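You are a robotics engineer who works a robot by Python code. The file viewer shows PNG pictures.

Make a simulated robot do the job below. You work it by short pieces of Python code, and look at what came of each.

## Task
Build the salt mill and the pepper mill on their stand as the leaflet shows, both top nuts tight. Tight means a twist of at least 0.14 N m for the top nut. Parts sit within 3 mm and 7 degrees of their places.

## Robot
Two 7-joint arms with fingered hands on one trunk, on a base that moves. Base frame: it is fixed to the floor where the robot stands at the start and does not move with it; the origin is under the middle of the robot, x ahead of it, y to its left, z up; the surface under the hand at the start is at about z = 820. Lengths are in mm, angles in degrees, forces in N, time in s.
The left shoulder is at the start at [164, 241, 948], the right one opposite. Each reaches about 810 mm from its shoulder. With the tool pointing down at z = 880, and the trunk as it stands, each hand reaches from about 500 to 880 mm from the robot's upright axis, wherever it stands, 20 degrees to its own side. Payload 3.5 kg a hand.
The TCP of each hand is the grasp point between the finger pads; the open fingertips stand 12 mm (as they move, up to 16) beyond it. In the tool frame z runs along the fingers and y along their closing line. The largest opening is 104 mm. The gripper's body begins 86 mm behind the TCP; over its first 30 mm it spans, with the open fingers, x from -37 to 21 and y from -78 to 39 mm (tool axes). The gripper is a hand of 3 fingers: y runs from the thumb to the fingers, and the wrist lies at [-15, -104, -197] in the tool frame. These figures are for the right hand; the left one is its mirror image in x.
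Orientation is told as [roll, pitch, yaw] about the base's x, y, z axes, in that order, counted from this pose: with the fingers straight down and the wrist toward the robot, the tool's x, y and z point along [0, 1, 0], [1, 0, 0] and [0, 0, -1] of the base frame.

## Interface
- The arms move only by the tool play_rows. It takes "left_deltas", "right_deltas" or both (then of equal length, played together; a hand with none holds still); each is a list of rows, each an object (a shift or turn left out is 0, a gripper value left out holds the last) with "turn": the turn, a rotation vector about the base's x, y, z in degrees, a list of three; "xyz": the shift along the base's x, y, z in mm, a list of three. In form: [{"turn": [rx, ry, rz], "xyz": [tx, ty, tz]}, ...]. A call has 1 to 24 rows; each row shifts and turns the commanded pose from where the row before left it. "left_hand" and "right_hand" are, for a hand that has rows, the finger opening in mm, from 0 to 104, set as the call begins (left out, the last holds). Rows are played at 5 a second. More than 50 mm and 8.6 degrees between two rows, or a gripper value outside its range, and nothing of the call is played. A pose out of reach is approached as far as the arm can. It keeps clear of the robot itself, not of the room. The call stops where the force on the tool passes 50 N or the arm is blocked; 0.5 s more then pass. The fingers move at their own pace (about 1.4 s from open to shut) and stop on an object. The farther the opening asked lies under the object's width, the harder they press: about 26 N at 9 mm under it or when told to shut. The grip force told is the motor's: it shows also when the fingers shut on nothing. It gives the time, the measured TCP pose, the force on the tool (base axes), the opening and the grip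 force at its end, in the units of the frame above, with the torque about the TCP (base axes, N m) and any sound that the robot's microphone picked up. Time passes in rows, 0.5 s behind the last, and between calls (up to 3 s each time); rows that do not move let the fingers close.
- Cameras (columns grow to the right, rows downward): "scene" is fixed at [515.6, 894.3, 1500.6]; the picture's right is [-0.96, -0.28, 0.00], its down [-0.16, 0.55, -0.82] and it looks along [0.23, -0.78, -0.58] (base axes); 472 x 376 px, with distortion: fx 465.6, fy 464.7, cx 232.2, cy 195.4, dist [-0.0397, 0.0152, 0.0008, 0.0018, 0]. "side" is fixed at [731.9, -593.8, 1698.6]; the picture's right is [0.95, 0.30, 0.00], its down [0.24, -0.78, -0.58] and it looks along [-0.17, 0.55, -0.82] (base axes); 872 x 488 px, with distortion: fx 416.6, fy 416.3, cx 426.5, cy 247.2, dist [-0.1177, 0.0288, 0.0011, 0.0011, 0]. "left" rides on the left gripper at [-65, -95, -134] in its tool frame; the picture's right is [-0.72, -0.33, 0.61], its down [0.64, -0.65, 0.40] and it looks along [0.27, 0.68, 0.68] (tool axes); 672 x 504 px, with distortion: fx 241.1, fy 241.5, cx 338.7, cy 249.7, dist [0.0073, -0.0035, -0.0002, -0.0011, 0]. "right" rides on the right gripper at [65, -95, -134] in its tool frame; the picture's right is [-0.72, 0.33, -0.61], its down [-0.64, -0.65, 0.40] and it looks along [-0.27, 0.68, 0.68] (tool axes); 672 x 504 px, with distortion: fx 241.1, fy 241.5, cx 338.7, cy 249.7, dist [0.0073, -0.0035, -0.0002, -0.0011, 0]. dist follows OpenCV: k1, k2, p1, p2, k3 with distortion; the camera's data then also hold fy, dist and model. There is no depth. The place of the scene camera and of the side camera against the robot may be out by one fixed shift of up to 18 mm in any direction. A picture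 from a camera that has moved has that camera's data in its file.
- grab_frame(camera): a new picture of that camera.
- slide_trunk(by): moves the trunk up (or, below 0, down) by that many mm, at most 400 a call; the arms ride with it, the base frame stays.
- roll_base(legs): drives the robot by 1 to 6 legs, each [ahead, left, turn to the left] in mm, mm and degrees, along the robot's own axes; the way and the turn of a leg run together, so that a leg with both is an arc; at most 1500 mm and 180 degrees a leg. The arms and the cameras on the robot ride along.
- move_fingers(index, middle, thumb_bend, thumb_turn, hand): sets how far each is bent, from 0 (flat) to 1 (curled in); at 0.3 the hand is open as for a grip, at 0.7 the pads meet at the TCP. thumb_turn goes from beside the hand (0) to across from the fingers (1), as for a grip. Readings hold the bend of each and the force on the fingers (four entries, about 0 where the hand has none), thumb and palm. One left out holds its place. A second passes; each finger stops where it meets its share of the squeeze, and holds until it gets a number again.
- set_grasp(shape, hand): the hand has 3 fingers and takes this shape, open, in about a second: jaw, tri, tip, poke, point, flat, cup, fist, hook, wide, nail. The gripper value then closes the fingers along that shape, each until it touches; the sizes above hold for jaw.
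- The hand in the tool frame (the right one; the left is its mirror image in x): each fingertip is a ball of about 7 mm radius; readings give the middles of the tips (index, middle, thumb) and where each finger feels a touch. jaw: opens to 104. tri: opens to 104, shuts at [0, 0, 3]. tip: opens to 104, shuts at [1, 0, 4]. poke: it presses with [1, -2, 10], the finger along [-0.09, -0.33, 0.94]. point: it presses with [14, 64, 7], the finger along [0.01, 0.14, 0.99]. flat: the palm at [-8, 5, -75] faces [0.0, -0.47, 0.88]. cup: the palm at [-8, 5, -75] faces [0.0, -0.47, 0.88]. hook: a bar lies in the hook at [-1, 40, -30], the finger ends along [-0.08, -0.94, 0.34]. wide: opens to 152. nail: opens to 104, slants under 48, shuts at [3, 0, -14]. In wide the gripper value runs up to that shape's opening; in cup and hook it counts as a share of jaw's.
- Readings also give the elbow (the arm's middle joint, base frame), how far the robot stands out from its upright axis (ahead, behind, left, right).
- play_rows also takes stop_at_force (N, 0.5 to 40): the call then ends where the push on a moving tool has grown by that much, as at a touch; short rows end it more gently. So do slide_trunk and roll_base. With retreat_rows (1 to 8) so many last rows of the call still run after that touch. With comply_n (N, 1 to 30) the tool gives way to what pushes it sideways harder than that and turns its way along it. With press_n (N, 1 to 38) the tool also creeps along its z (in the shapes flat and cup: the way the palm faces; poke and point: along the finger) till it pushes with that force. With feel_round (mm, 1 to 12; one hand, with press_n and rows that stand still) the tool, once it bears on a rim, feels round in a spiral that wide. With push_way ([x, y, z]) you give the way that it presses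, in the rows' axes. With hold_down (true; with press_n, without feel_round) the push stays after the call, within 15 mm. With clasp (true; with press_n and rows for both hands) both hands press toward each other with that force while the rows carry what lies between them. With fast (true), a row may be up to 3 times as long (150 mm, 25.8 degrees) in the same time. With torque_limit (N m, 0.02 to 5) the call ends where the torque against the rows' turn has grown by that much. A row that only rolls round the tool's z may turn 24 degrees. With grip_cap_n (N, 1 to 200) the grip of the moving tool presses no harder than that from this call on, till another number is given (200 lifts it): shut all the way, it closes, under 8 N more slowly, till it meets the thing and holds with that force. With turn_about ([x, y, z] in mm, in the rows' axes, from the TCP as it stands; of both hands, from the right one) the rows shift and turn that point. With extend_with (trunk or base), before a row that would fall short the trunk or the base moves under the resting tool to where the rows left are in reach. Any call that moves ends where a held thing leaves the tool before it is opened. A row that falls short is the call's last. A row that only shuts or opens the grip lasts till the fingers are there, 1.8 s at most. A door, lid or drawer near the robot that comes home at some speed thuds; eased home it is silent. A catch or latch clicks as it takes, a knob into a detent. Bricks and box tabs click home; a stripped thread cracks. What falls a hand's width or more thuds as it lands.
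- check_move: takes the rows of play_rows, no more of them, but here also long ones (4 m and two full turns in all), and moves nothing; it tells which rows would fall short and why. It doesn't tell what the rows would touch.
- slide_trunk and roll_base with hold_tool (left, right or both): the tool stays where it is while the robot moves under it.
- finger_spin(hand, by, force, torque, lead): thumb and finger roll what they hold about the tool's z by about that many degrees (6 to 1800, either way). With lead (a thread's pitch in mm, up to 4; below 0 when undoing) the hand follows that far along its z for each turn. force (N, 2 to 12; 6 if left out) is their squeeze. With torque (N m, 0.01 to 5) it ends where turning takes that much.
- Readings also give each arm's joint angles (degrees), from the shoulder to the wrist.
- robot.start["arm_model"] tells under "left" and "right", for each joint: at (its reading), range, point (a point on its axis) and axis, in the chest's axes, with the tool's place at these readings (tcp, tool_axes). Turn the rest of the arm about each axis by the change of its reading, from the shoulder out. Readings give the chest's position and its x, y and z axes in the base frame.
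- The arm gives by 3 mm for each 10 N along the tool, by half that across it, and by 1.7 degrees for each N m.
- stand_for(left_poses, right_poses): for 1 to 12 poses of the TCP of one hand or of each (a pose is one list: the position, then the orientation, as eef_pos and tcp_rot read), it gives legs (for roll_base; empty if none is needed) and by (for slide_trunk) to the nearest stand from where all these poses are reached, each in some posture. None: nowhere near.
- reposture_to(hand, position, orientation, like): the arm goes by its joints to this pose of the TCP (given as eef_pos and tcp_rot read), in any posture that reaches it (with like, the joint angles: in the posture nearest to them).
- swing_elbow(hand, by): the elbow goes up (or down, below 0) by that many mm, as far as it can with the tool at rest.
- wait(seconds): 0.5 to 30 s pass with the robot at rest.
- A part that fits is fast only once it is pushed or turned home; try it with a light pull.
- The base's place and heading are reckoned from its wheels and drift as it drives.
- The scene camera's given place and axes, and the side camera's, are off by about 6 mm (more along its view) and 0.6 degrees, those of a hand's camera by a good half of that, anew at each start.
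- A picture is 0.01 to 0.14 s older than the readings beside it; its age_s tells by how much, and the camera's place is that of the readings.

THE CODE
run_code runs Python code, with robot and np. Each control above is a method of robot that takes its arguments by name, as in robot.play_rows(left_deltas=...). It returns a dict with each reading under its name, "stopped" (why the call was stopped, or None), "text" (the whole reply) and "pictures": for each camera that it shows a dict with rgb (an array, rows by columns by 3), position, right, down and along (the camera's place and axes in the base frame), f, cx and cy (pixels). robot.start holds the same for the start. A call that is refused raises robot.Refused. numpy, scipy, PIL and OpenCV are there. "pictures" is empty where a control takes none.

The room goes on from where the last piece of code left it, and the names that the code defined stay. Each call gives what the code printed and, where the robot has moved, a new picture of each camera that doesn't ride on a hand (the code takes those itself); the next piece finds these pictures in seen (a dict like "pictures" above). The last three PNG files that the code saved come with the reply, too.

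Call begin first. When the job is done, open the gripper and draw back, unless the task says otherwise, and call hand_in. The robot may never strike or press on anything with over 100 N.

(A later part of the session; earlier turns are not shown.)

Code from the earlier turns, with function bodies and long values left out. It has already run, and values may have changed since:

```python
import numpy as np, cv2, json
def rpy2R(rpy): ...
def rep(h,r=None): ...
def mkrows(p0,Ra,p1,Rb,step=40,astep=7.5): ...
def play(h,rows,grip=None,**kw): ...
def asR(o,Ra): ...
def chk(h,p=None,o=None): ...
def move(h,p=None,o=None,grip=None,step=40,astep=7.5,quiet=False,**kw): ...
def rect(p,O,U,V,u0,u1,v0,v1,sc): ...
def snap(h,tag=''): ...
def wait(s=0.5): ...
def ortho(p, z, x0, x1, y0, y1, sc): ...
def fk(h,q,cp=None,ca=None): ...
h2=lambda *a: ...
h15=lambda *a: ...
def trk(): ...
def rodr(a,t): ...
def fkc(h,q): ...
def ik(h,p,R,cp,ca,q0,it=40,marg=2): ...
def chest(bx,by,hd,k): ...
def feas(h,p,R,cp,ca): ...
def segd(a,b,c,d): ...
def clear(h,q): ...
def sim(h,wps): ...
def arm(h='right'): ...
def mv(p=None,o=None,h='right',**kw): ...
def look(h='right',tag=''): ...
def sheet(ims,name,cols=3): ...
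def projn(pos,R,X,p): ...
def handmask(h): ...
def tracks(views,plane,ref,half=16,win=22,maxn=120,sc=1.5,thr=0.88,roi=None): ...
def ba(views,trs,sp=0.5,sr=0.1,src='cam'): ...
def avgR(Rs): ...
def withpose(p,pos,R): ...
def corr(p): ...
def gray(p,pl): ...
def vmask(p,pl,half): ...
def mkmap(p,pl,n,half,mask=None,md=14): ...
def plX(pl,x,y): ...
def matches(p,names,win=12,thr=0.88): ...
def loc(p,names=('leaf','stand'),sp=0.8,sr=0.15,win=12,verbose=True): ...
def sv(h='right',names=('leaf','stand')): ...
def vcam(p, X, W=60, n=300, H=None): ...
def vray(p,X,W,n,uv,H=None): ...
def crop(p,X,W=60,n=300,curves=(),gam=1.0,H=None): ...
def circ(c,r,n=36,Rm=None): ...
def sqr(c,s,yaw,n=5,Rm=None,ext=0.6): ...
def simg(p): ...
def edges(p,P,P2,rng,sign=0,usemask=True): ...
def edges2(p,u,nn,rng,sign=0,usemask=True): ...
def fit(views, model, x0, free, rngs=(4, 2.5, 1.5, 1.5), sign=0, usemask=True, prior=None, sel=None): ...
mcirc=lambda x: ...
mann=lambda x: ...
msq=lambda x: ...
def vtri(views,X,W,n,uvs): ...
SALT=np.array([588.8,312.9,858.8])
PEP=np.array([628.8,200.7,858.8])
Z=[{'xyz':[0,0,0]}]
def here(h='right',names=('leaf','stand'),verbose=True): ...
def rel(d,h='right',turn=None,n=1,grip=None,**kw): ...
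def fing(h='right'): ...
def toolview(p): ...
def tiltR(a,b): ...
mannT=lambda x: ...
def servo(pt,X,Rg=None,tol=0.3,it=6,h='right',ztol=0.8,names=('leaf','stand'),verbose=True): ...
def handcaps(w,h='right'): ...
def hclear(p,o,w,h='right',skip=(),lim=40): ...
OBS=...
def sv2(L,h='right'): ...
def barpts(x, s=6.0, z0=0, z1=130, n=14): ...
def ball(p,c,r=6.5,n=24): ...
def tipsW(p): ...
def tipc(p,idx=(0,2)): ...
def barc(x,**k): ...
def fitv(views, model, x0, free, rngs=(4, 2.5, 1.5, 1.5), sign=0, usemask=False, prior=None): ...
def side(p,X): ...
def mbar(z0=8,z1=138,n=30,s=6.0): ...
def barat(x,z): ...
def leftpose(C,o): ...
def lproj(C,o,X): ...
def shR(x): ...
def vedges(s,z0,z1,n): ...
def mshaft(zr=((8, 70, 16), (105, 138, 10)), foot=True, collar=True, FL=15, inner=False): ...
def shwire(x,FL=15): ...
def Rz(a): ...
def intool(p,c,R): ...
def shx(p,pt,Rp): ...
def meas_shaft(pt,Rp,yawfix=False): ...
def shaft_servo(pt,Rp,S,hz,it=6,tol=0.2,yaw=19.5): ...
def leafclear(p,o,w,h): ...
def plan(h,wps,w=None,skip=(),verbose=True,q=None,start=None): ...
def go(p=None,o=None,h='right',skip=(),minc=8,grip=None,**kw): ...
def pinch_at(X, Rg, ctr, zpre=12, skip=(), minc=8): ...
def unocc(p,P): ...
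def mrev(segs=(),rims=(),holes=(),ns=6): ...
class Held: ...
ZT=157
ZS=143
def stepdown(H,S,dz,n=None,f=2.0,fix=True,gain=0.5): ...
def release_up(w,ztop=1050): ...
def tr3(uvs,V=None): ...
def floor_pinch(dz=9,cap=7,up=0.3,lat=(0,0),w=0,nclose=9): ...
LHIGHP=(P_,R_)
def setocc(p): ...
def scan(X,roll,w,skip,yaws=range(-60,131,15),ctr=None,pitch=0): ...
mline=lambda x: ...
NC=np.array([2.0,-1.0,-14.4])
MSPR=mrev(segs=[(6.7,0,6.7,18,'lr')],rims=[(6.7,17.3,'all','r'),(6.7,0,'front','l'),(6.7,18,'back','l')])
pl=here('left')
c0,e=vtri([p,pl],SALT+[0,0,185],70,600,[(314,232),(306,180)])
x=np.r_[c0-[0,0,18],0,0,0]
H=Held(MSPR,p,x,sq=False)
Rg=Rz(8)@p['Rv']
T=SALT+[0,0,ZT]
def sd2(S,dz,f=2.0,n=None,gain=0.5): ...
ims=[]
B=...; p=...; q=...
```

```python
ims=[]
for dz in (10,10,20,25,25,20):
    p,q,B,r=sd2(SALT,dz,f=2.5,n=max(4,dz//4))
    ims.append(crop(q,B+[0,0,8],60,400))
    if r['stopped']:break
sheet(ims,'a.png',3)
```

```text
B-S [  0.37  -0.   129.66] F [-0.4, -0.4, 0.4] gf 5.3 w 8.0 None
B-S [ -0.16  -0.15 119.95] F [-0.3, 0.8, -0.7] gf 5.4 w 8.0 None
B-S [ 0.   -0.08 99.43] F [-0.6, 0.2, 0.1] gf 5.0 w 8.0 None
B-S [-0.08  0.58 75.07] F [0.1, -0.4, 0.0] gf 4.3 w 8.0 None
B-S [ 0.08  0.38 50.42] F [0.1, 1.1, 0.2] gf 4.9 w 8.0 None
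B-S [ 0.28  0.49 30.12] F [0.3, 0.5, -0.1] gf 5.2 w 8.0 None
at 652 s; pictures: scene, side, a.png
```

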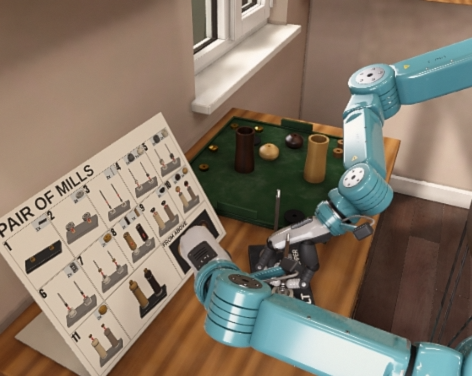

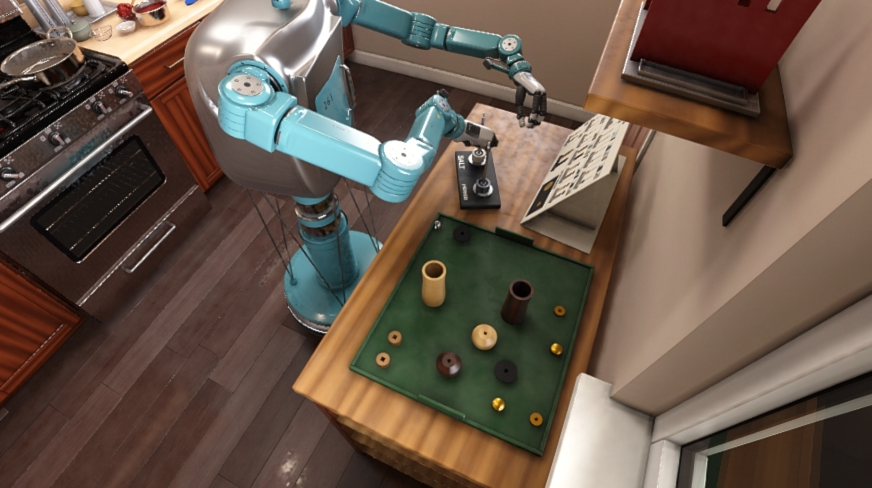

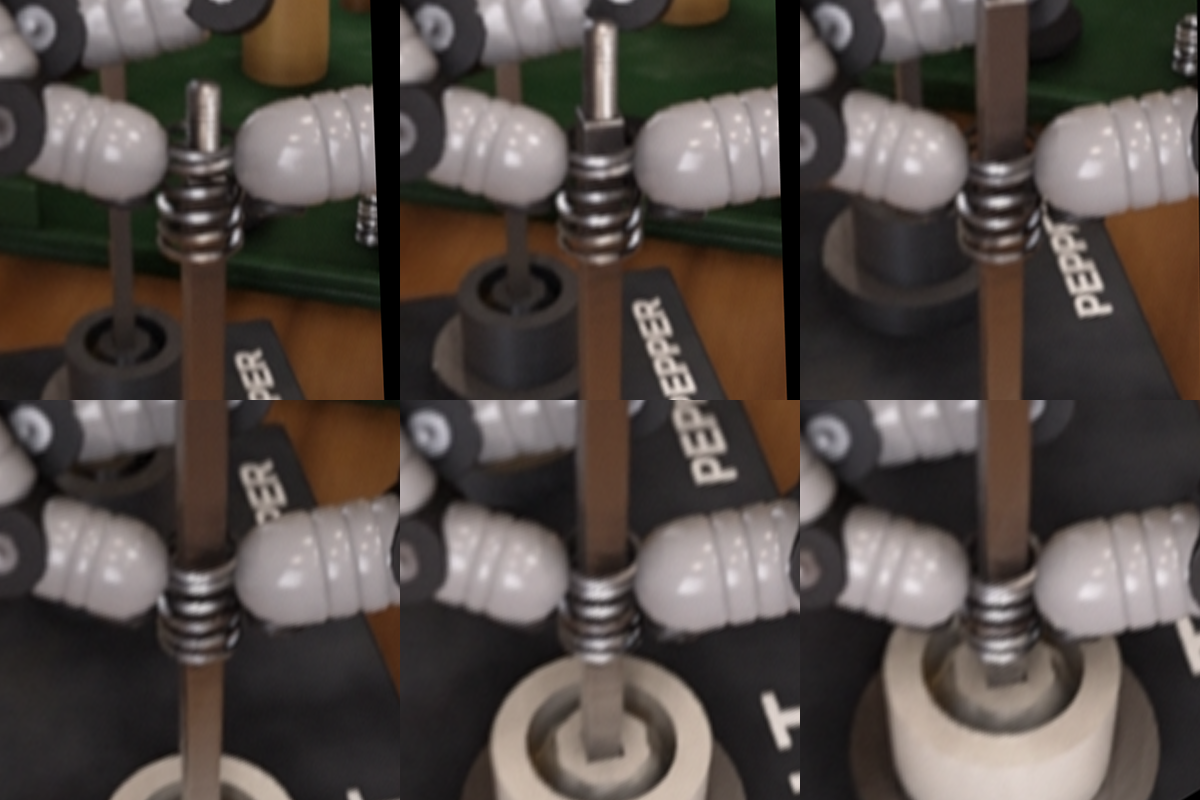

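```python
ims=[]
for dz in (7,3.5):
    p,q,B,r=sd2(SALT,dz,f=2.0,n=4)
    ims.append(crop(q,B+[0,0,8],60,400))
    if r['stopped']:break
fing()
sheet(ims,'a.png',3)
```

```text
B-S [-1.13 -0.14 23.53] F [-0.1, -0.5, -0.1] gf 5.1 w 8.0 None
B-S [-0.35  0.42 19.31] F [-0.5, -0.5, -0.6] gf 5.1 w 8.0 None
w 8.0 gf 5.0 ff [4.7, 0.0, 0.1, 0.0, 4.8, 0.0] tips [[3.9, 10.3, -13.0], [-8.4, -2.6, -57.0], [3.1, -14.5, -14.6]] ['right_touch: [[1.9, 4.7, -11.4], -, [0.5, -8.2, -12.9]]']
at 656 s; pictures: scene, side, a.png
```

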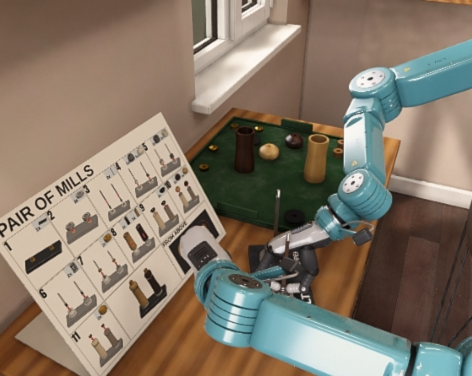

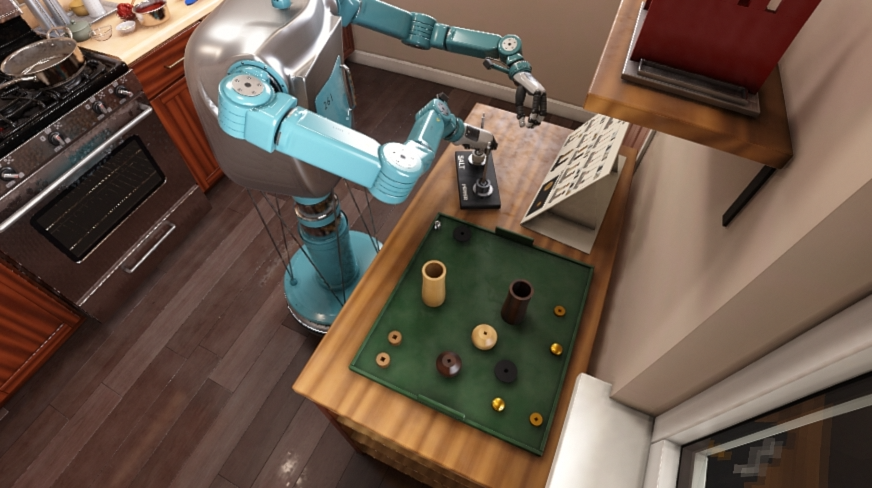

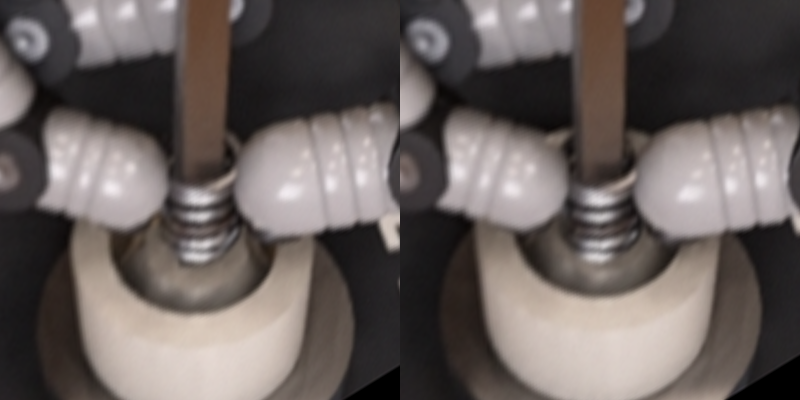

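```python
release_up(26,1035)
p=here();q=loc(snap('left'))
sheet([crop(p,SALT+[0,0,22],70,450),crop(q,SALT+[0,0,22],70,450)],'a.png',2)
S1=np.array([547,51.3,828.3])
```

```text
w 25.9 gf 0.0 ff [0.0, 0.1, 0.0, 0.0, 0.0, 0.1] tips [[2.0, 21.0, -13.1], [-9.0, -3.1, -48.5], [3.1, -21.4, -15.2]] []
t=660.5 right pos=[589.9, 315.9, 1035.9] rot=[25.4, -3.4, 2.7] F=[-0.4, 0.0, 0.2] T=[0.0, 0.0, -0.02] w=25.9 gf=0.1 stop=None
loc {'leaf': (9, 0.08), 'stand': (20, 0.06)} tcp [ 590.75  314.65 1035.18] rpy [25.26 -3.32  2.78] d [ 0.6  -0.72 -0.57]
loc {'leaf': (49, 0.11), 'stand': (9, 0.06)} tcp [701.11 358.64 971.9 ] rpy [-29.74 -24.98 -28.11] d [ 0.34 -1.54 -0.06]
at 661 s; pictures: scene, side, a.png
```

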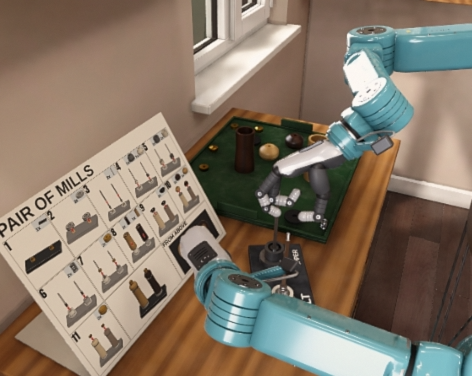

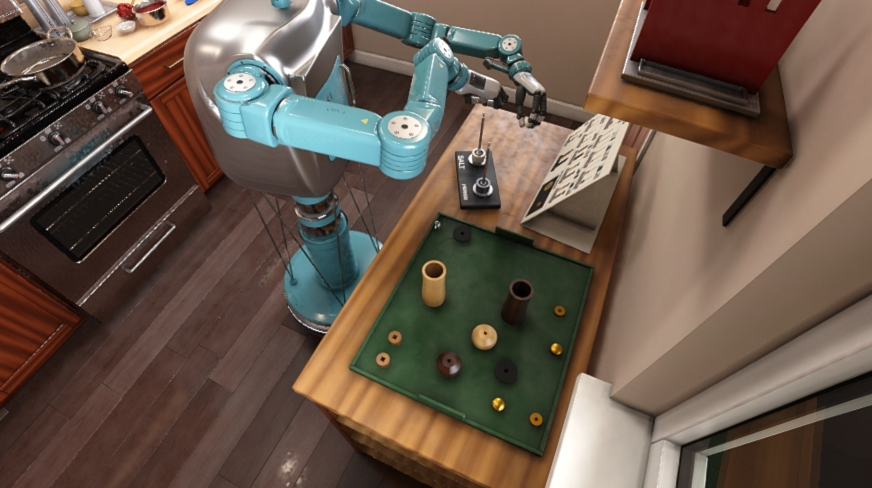

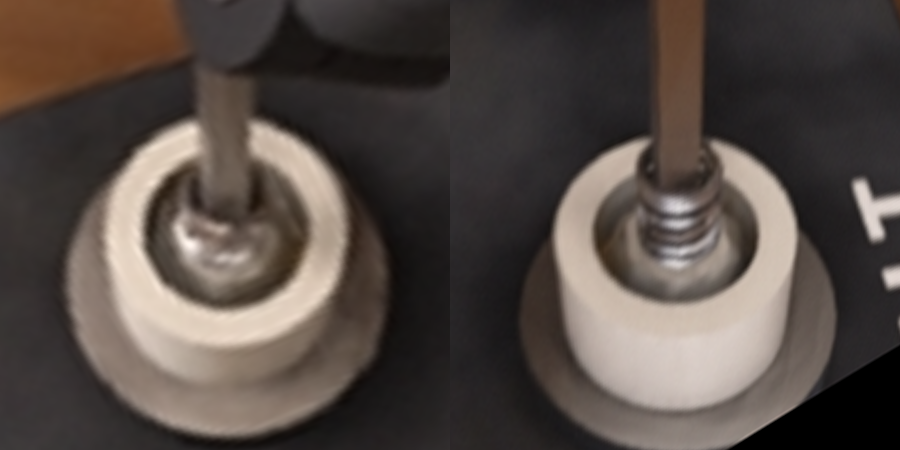

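```python
scan([547,51.3,843],25,26,('spr1',),yaws=range(-60,31,10),ctr=NC,pitch=-3)
print(H.pt)
go([590,200,1060],[25,-3,-10])
go([560,80,1040],[25,-3,-30])
go(*LHIGHP,h='left')
```

```text
-60 ik 0 [  59   28 -100  114   14 -113  166] elb [ 448 -168 1060] {'lid1': (11, 0)} {}
-50 ik 0 [  60   32 -103  118   10 -106  160] elb [ 448 -189 1070] {'lid1': (9, 0)} {}
-40 ik 0 [  62   37 -106  121    5  -98  154] elb [ 446 -211 1082] {'lid1': (7, 0)} {}
-30 ik 0 [  63   42 -108  123    1  -89  147] elb [ 440 -234 1092] {'lid1': (6, 0)} {}
-20 ik 0 [  63   47 -108  124   -2  -78  140] elb [ 430 -256 1102] {'lid1': (6, 0)} {}
-10 ik 0 [  63   51 -107  124   -4  -66  132] elb [ 420 -275 1112] {'lid1': (7, 0)} {}
0 ik 0 [  63   55 -106  123   -3  -54  124] elb [ 410 -291 1121] {'lid1': (4, 2)} {}
10 ik 0 [  64   58 -104  120    0  -42  114] elb [ 404 -301 1128] {'lid1': (1, 2)} {}
20 ik 0 [  65   59 -104  117    7  -30  101] elb [ 403 -306 1136] {'lid1': (0, 2)} {}
30 ik 0 [  71   59 -108  113   19  -19   85] elb [ 411 -303 1148] {'lid1': (1, 2)} {}
[-5.75 -2.64 -1.3 ]
go right [590.9, 198.2, 1060.1] [25.1, -2.7, -9.6] F=[0.3, 0.1, 0.4] clr=16 elbow=[508.3, -156.3, 1199.5] w=25.9
go right [559.7, 80.0, 1039.5] [24.8, -2.9, -30.3] F=[-0.1, 0.2, 0.6] clr=36 elbow=[485.3, -215.4, 1185.5] w=25.9
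go left [743.4, 273.0, 974.1] [-30.3, -25.0, -32.0] F=[0.9, 0.3, 0.9] clr=51 elbow=[385.8, 474.0, 1102.0] w=10.3
at 665 s; pictures: scene, side
```

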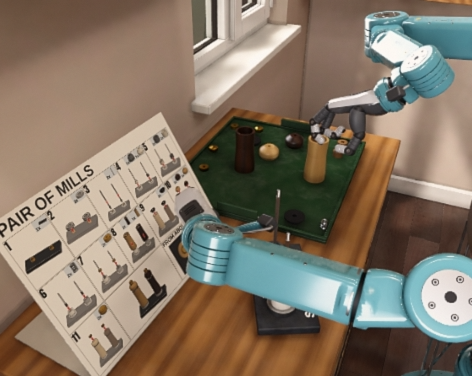

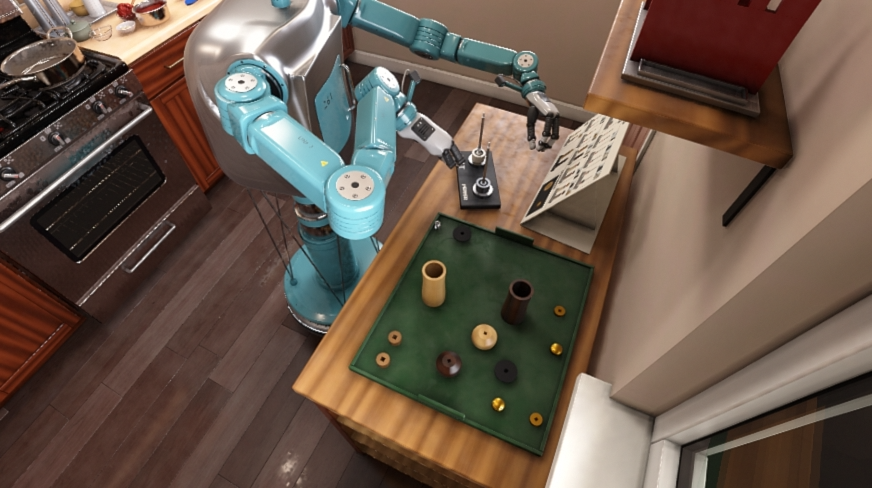

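```python
Rg=rpy2R([25,-3,-40]);X=np.array([547,51.3,828.3])
go(np.r_[X[:2],950]-Rg@NC,Rg)
go(np.r_[X[:2],880]-Rg@NC,Rg,skip=('spr1',))
p=here();q=loc(snap('left'))
cs=[np.vstack([circ(np.r_[X[:2],829],6.75),circ(np.r_[X[:2],847],6.75)])]
sheet([crop(p,X+[0,0,9],60,450,cs),crop(q,X+[0,0,9],60,450,cs),p['rgb'],q['rgb']],'a.png',2)
fing()
```

```text
go right [549.9, 55.0, 935.8] [24.9, -3.3, -39.8] F=[-0.2, 0.4, 0.2] clr=75 elbow=[469.6, -219.7, 1131.5] w=25.9
go right [551.2, 52.7, 866.1] [25.1, -2.8, -40.1] F=[0.4, -0.1, -0.3] clr=21 elbow=[455.2, -216.2, 1100.3] w=25.9
loc {'leaf': (21, 0.07), 'stand': (8, 0.05)} tcp [552.32  53.56 866.56] rpy [ 25.15  -2.73 -40.07] d [ 0.86  0.7  -0.31]
loc {'leaf': (34, 0.17), 'stand': (1, 0.26)} tcp [742.38 272.38 974.49] rpy [-30.25 -24.93 -32.11] d [-0.69 -1.54  0.34]
w 25.9 gf 0.0 ff [0.1, 0.1, 0.0, 0.0, 0.0, 0.0] tips [[2.0, 21.0, -13.1], [-8.8, -2.9, -47.3], [3.1, -21.4, -15.2]] []
at 667 s; pictures: scene, side, a.png
```

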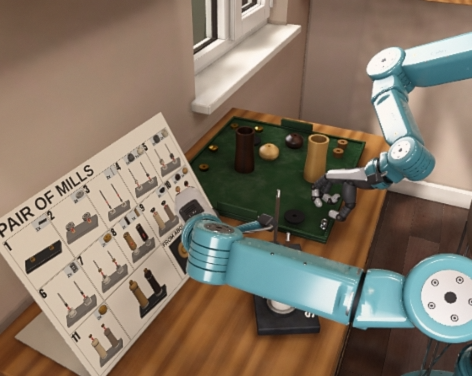

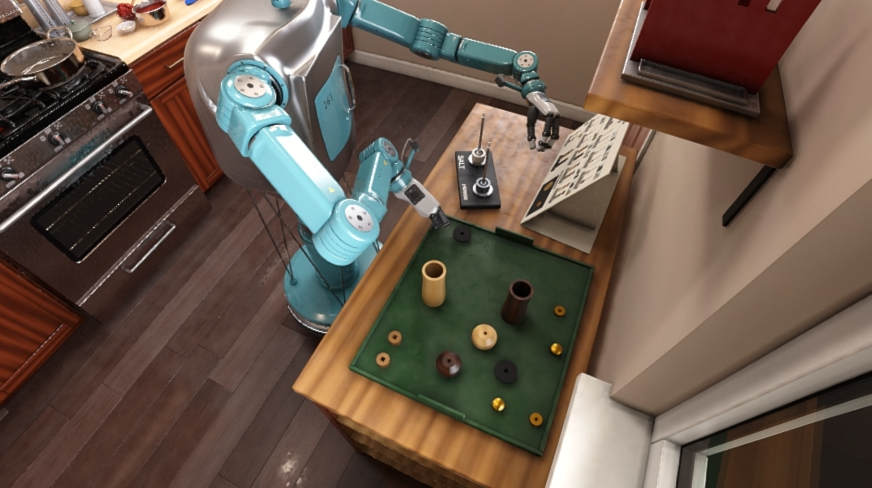

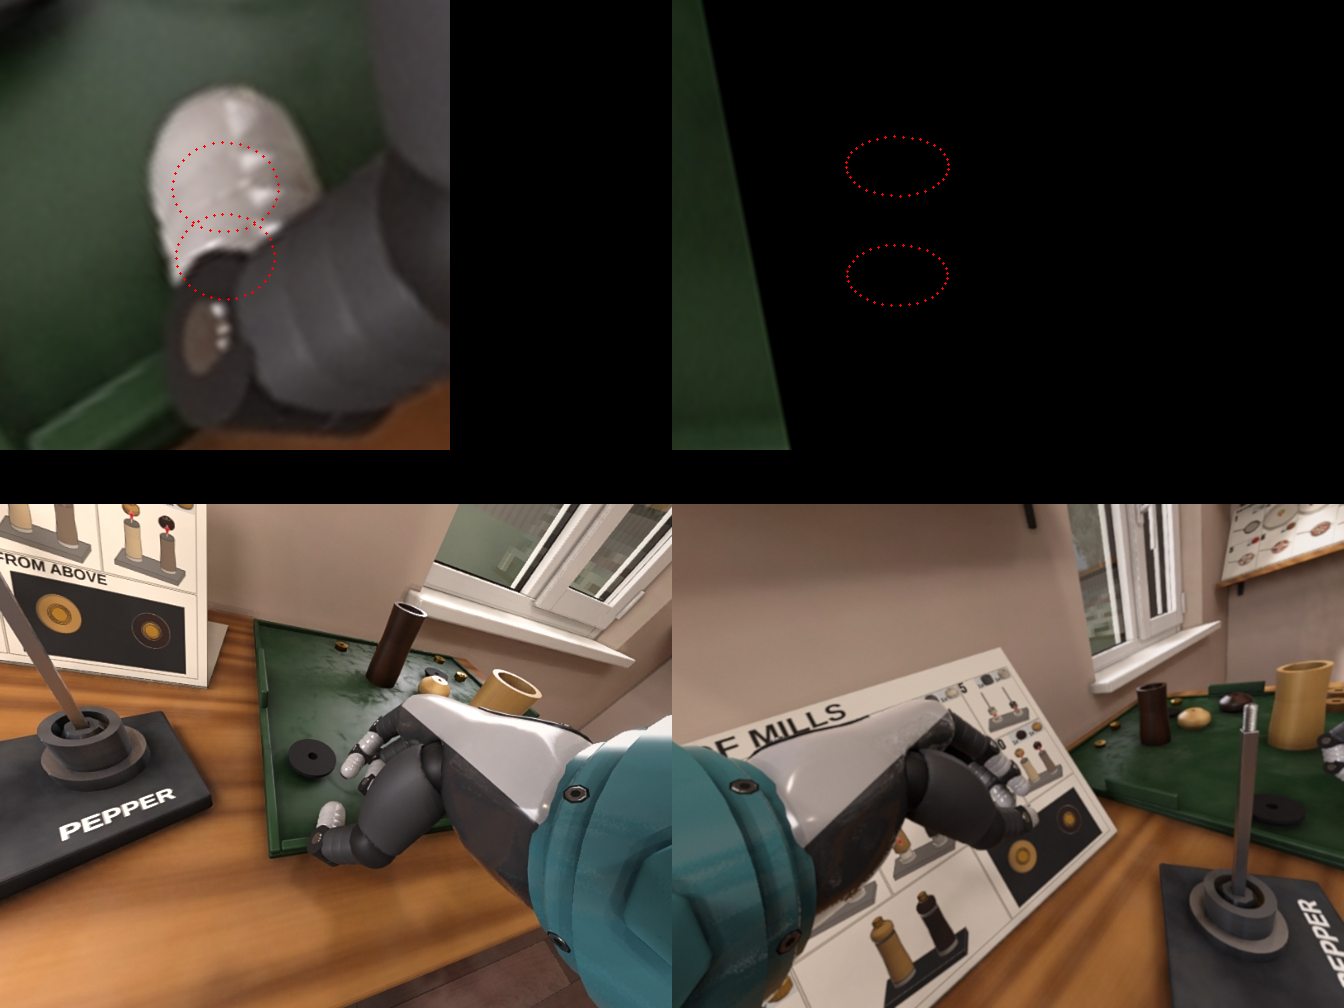

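```python
V=[]
for d in ([12,22,0],[-22,-12,10]):
    go(np.r_[X[:2],880]-Rg@NC+d,Rg,skip=('spr1',))
    V.append(here())
sheet([crop(p,X+[0,0,9],50,450,c) for p in V for c in ([],cs)],'a.png',4)
```

```text
go right [563.3, 75.0, 864.8] [24.7, -3.3, -40.2] F=[0.5, 0.3, -0.3] clr=15 elbow=[461.9, -190.8, 1092.1] w=25.9
loc {'leaf': (20, 0.07), 'stand': (8, 0.05)} tcp [563.66  77.12 865.9 ] rpy [ 24.88  -3.13 -40.08] d [0.61 1.65 0.09]
go right [529.5, 43.0, 877.9] [25.1, -2.7, -40.1] F=[0.0, 0.4, 0.2] clr=24 elbow=[451.1, -224.4, 1099.9] w=25.9
loc {'leaf': (22, 0.05), 'stand': (8, 0.05)} tcp [530.31  43.68 877.82] rpy [ 25.19  -2.74 -40.09] d [0.96 0.39 0.42]
at 669 s; pictures: scene, side, a.png
```

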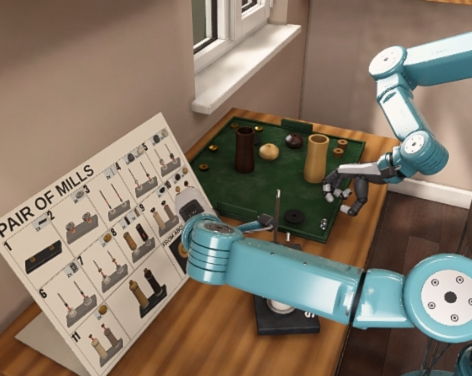

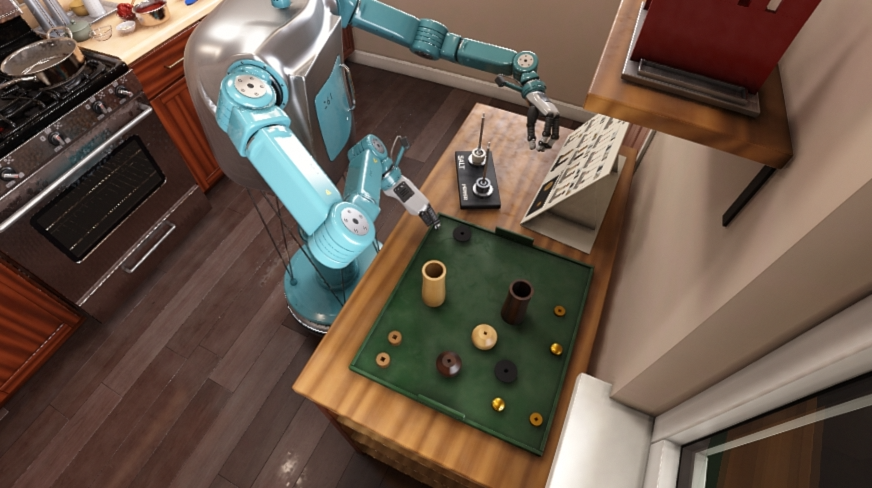

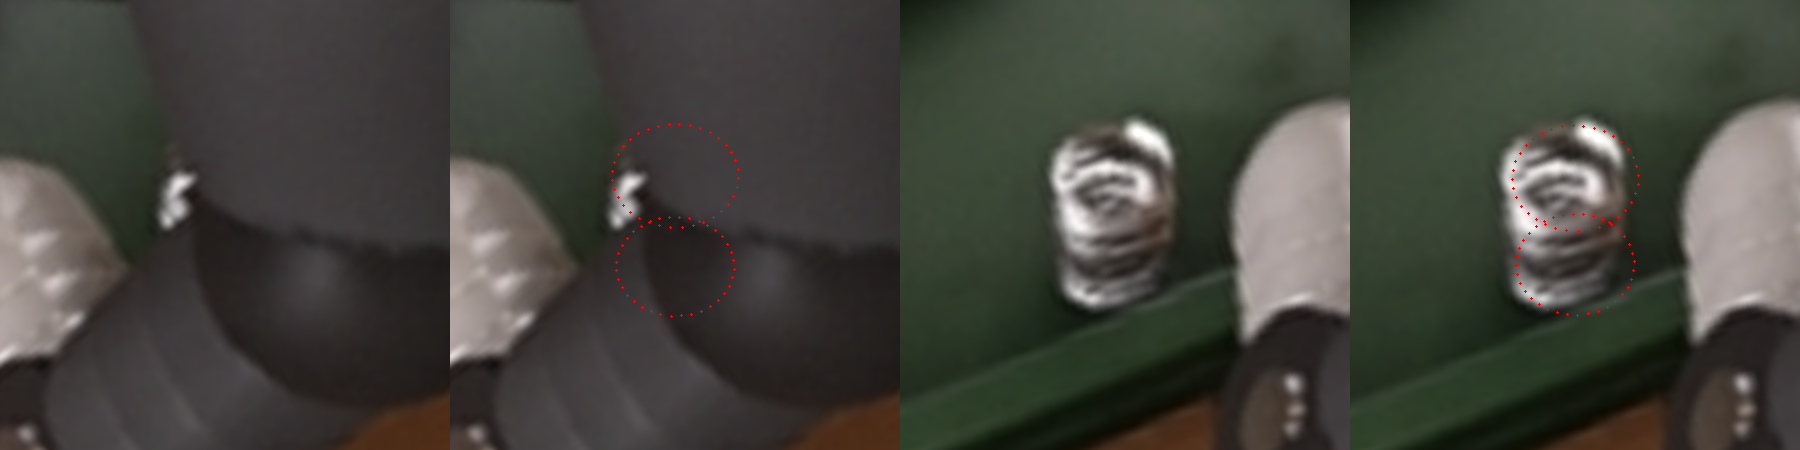

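```python
X=np.array([547.3,52.0,828.3])
go(np.r_[X[:2],875]-Rg@NC,Rg,skip=('spr1',),minc=4)
go(np.r_[X[:2],855]-Rg@NC,Rg,skip=('spr1',),minc=4,step=5,stop_at_force=3)
p=here();print('pinch centre map',p['tv']+p['Rv']@NC)
Xm=np.array([548.3,52.5,829])
e=Xm[:2]-(p['tv']+p['Rv']@NC)[:2]
r=rel([e[0]*.7,e[1]*.7,-11.5],n=8,stop_at_force=2.0);rep('right');fing()
p=here();print('pinch centre map',p['tv']+p['Rv']@NC)
cs=[np.vstack([circ(np.r_[Xm[:2],829],6.75),circ(np.r_[Xm[:2],847],6.75)])]
sheet([crop(p,Xm+[0,0,12],70,450,c) for c in ([],cs)],'a.png',4)
```

```text
go right [551.1, 52.5, 859.2] [25.0, -2.8, -40.2] F=[-0.2, -0.7, -0.3] clr=17 elbow=[453.8, -217.3, 1097.3] w=25.9
go right [550.0, 54.1, 843.0] [25.2, -3.2, -39.6] F=[-0.5, 0.2, 0.1] clr=8 elbow=[450.3, -212.4, 1087.3] w=25.9
loc {'leaf': (15, 0.05), 'stand': (8, 0.05)} tcp [551.71  55.44 843.03] rpy [ 25.25  -3.13 -39.57] d [1.8  1.61 0.1 ]
pinch centre map [547.59  53.22 856.83]
t=673.8 right pos=[552.5, 53.7, 831.3] rot=[25.2, -3.2, -39.6] F=[-0.2, 0.2, 0.0] T=[0.01, -0.04, -0.02] w=25.9 gf=0.1 stop=None
w 25.9 gf 0.1 ff [0.1, 0.0, 0.0, 0.0, 0.1, 0.0] tips [[2.0, 21.0, -13.1], [-8.8, -2.9, -47.3], [3.1, -21.4, -15.2]] []
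loc {'leaf': (7, 0.08), 'stand': (7, 0.06)} tcp [552.4   54.42 832.03] rpy [ 25.3   -3.15 -39.56] d [1.26 0.94 0.44]
pinch centre map [548.27  52.2  845.82]
at 674 s; pictures: scene, side, a.png
```

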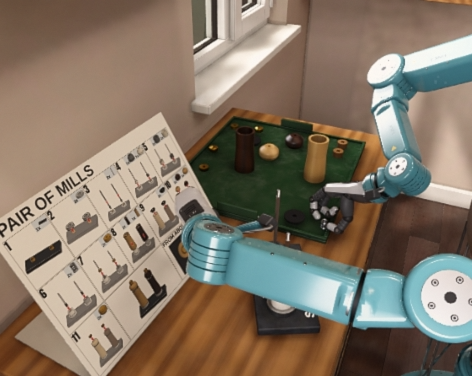

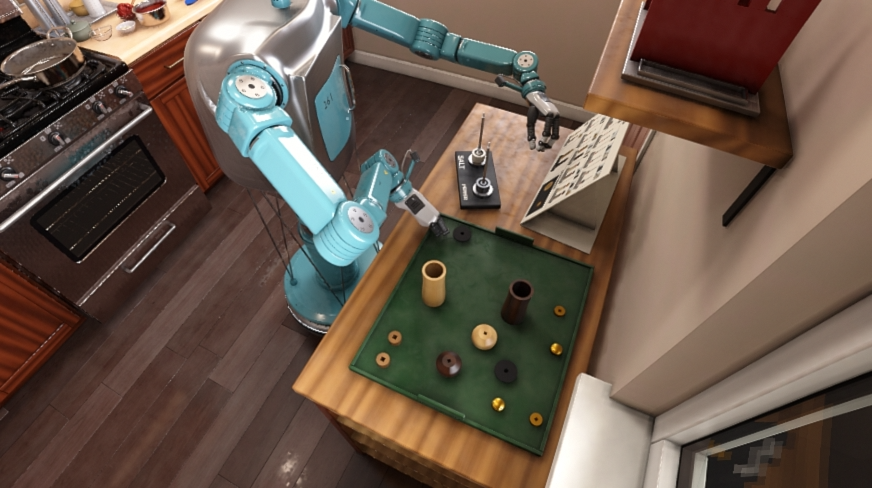

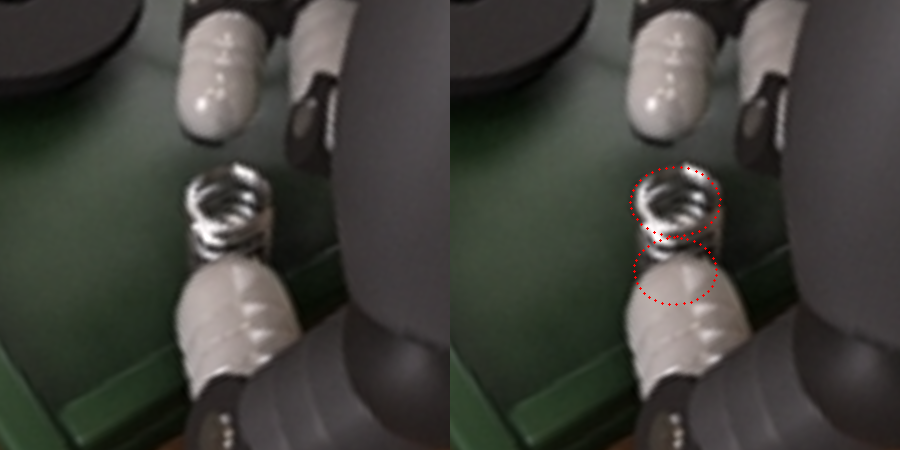

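```python
r=rel([0,-0.2,-1.5],n=3,stop_at_force=2.0);rep('right');fing()
if r['stopped']:rel([0,0,0.8])
play('right',Z*9,0,grip_cap_n=5);fing()
pa=here(verbose=False)
rel([0,0,20],n=5);fing();pb=here(verbose=False)
Xb=Xm+[0,0,20]
sheet([crop(pa,Xm+[0,0,12],60,450),crop(pb,Xm+[0,0,32],60,450)],'a.png',4)
print(pa['tv'],pa['Rv'].T@(Xm-pa['tv']))
```

```text
t=675.7 right pos=[552.3, 53.7, 831.4] rot=[25.2, -3.2, -39.6] F=[0.4, 0.1, 1.7] T=[0.05, 0.03, 0.0] w=25.9 gf=0.0 stop=stopped in row 3 (right hand): the force on the tool changed by as much as was asked; the commanded pose now lies on the row's line, as far along as the tool got
w 25.9 gf 0.0 ff [0.1, 0.0, 0.0, 0.1, 2.0, 0.1] tips [[2.0, 21.0, -13.1], [-8.8, -2.9, -47.3], [2.3, -21.1, -15.0]] ['right_touch: [-, -, [-2.0, -22.0, -8.2]]']
w 8.3 gf 5.2 ff [4.7, 0.0, 0.0, 0.0, 4.8, 0.0] tips [[4.3, 10.1, -12.3], [-7.7, -3.6, -55.9], [2.1, -13.8, -14.5]] ['right_touch: [[0.2, 5.0, -11.6], -, [2.6, -7.5, -14.3]]']
w 8.3 gf 5.3 ff [4.6, 0.0, 0.1, 0.0, 4.9, 0.0] tips [[4.3, 10.1, -12.3], [-7.7, -3.6, -55.9], [2.1, -13.8, -14.5]] ['right_touch: [[1.4, 4.7, -12.1], -, [2.1, -8.0, -13.8]]']
[552.73  54.78 831.99] [-5.37 -2.12  0.65]
at 681 s; pictures: scene, side, a.png
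```

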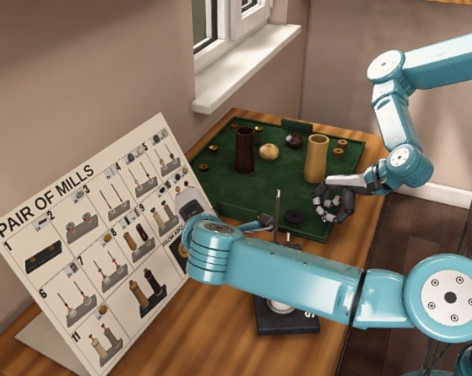

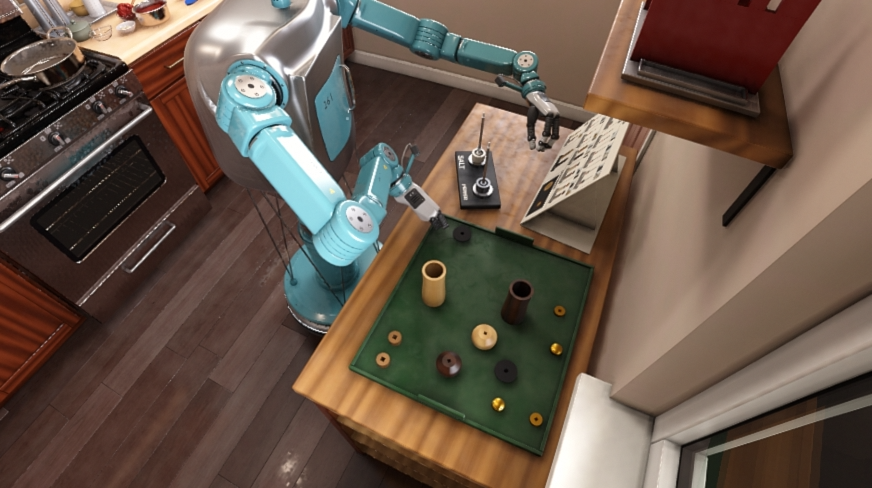

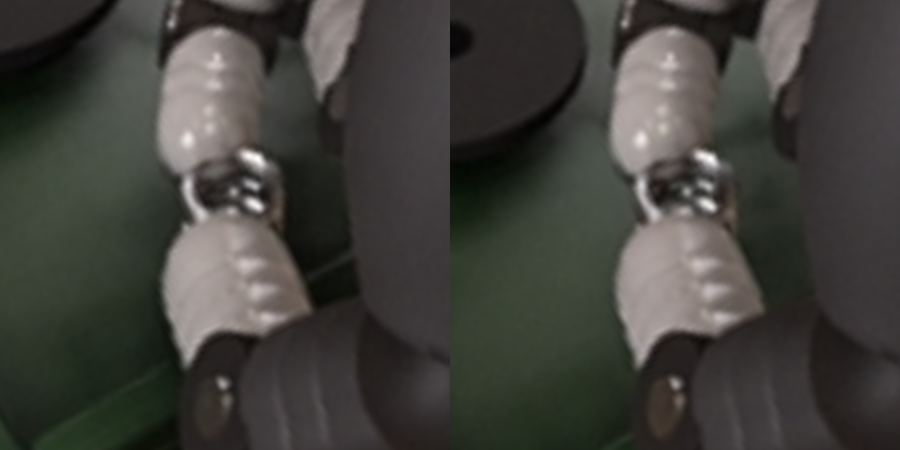

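```python
OBS.pop('spr1',None)
H=Held(MSPR,pa,np.r_[Xm,0,0,0],sq=False)
print(H.pt)
rel([0,0,60],n=4)
go([560,70,1040],Rg)
Rp_=rpy2R([25,-3,0])
go([600,150,1050],Rp_)
go(PEP+[0,0,ZT+14]-Rp_@H.pt,Rp_,minc=0)
H.pred();fing()
print(H.x, H.x[:3]-PEP)
H.show(W=50)
```

```text
[-5.37 -2.12  0.65]
go right [560.4, 70.6, 1040.5] [25.1, -3.2, -40.1] F=[0.1, -1.0, 0.9] clr=77 elbow=[496.0, -197.4, 1206.2] w=8.2
go right [597.7, 150.3, 1050.9] [24.8, -2.8, 0.1] F=[0.0, 0.2, -0.3] clr=43 elbow=[482.0, -226.5, 1230.9] w=8.0
go right [631.5, 206.1, 1032.5] [25.0, -3.3, 0.0] F=[-0.2, 0.6, -0.8] clr=3 elbow=[502.2, -171.8, 1218.4] w=8.0
w 8.0 gf 4.4 ff [4.2, 0.1, 0.0, 0.0, 4.1, 0.0] tips [[3.8, 10.1, -14.8], [-7.7, -3.6, -55.9], [2.1, -13.8, -14.5]] ['right_touch: [[1.9, 4.7, -12.9], -, [2.3, -7.7, -13.7]]']
[ 630.45  201.29 1029.35   -0.29    0.38   39.51] [  1.65   0.59 170.55]
at 687 s; pictures: scene, side, a.png
```

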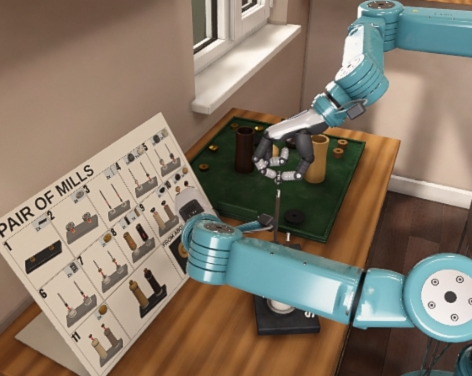

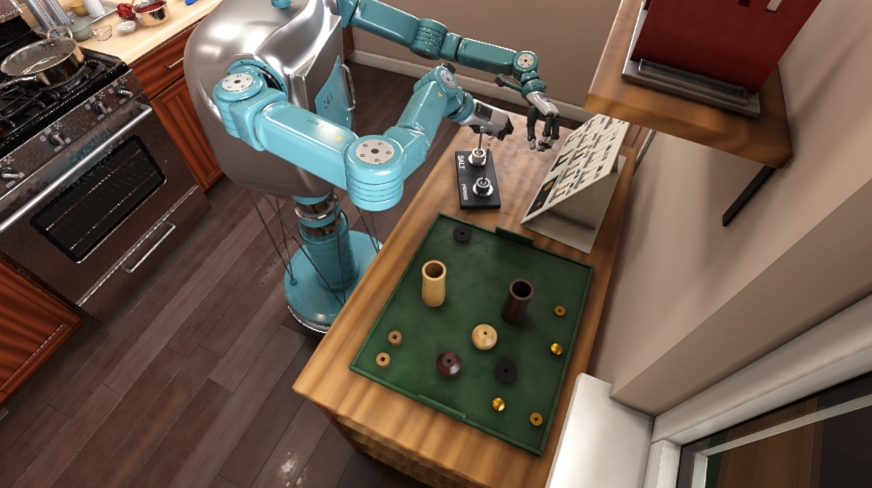

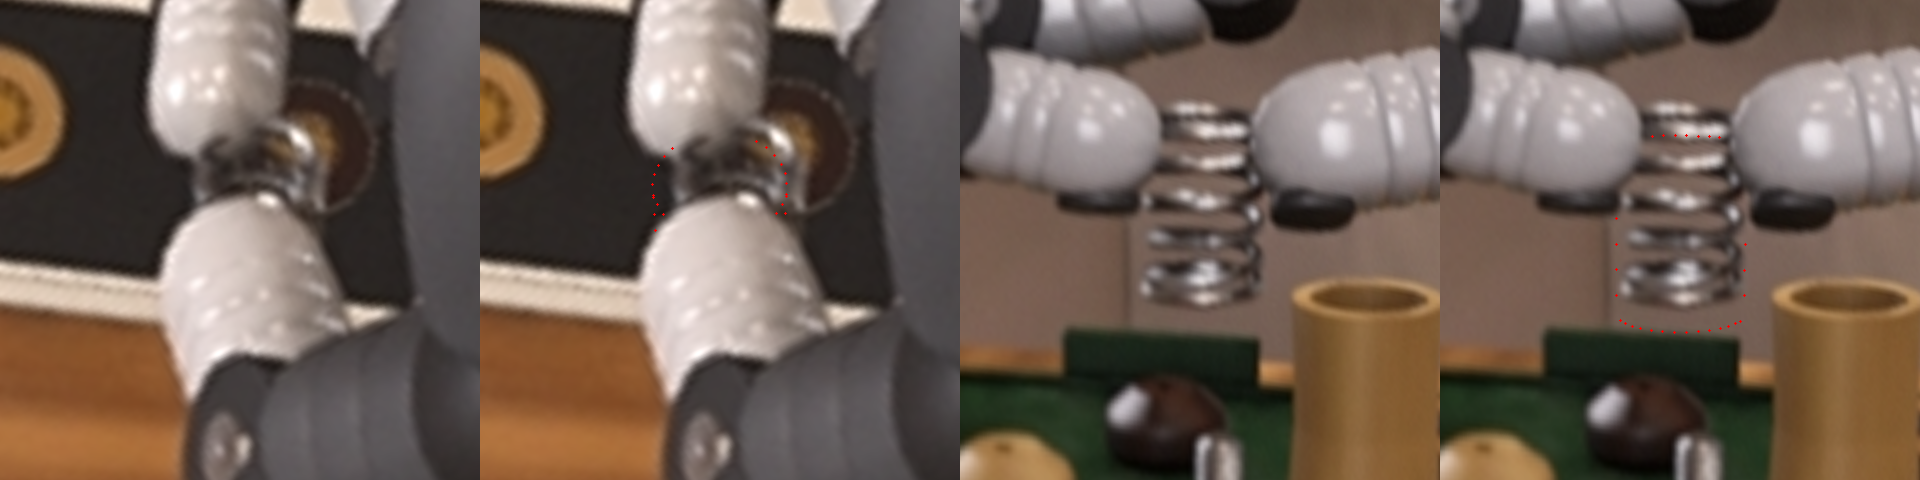

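```python
Xc=H.x[:3]+[0,0,8]
T_=vtri([H.p,H.pl],Xc,50,480,[(260,170),(245,113)]);print(T_)
T_=T_[0] if isinstance(T_,tuple) else T_
Bn=T_-[0,0,17.5]
H=Held(MSPR,H.p,np.r_[Bn,0,0,0],sq=False);print(H.pt)
servo(H.pt,PEP+[0,0,ZT+3.5])
H.pred();print(H.x[:3]-PEP);H.show(W=50,dz=4,extra=[circ(PEP+[0,0,ZT],2.45)])
```

```text
(array([ 629.74,  199.37, 1050.14]), [0.41363672108613886, 0.41363672108619726])
[-5.71 -2.64 -3.18]
  servo 0 err [ -0.78   1.33 -13.35] rot [0. 0. 0.]
  servo 1 err [-0.09 -0.1  -0.27] rot [0. 0. 0.]
[  0.08   0.02 160.8 ]
at 689 s; pictures: scene, side, a.png
```

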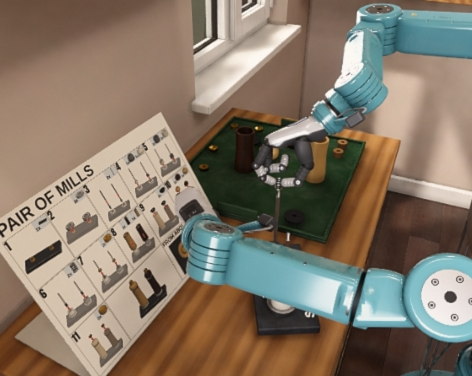

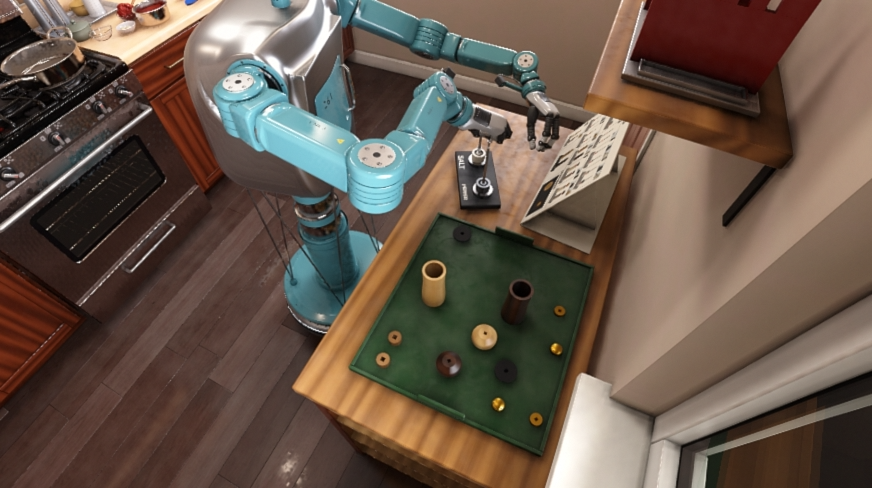

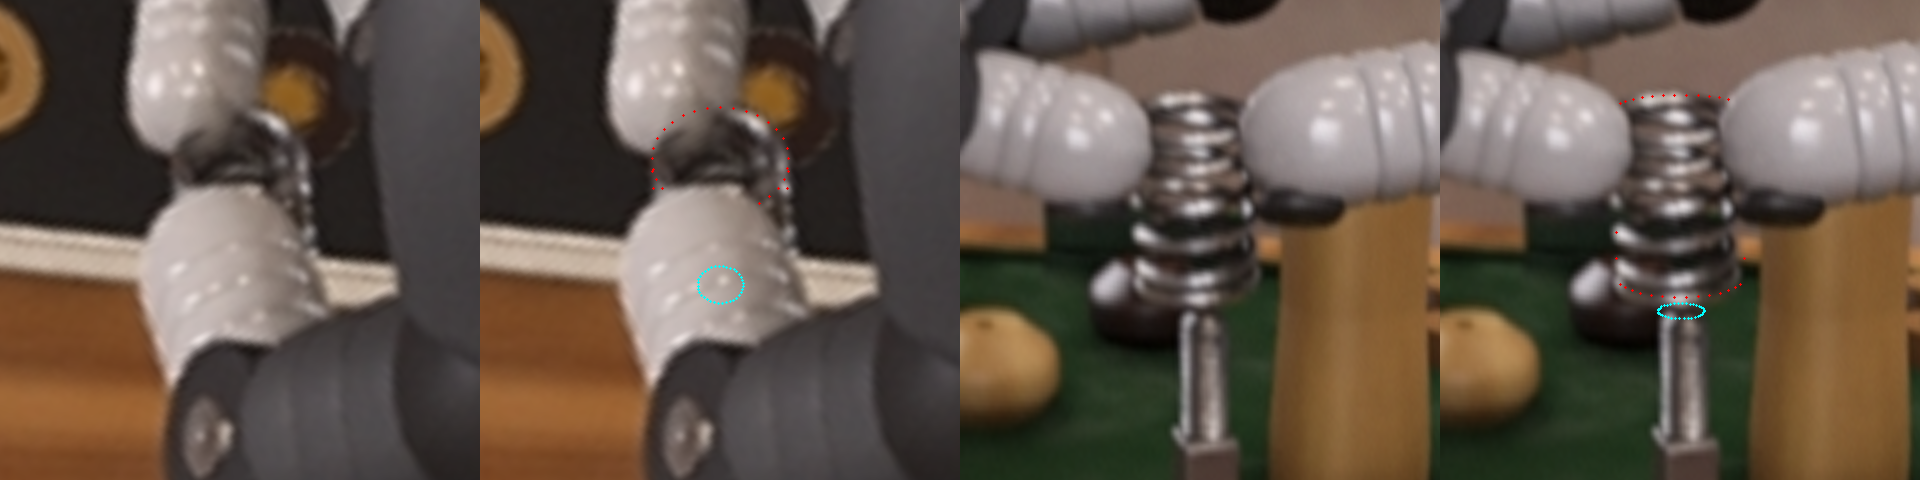

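```python
H.pt=H.pt+H.p['Rv'].T@np.array([0.7,-0.3,-0.7])
ims=[]
for dz in (8,6,6,10):
    p,q,B,r=sd2(PEP,dz,gain=0.7)
    ims.append(crop(q,PEP+[0,0,ZS+8],50,400))
    if r['stopped']:break
sheet(ims,'a.png',4)
```

```text
B-S [ -0.1   -0.63 152.53] F [-0.3, 0.5, 0.3] gf 5.0 w 6.9 None
B-S [ -0.64   0.35 145.74] F [1.2, -0.8, -0.2] gf 5.7 w 6.9 None
B-S [ -0.24  -0.73 140.01] F [0.2, -0.4, -1.2] gf 4.8 w 7.5 None
B-S [  0.54   0.19 130.43] F [-0.7, -0.4, 0.8] gf 5.3 w 7.6 None
at 697 s; pictures: scene, side, a.png
```

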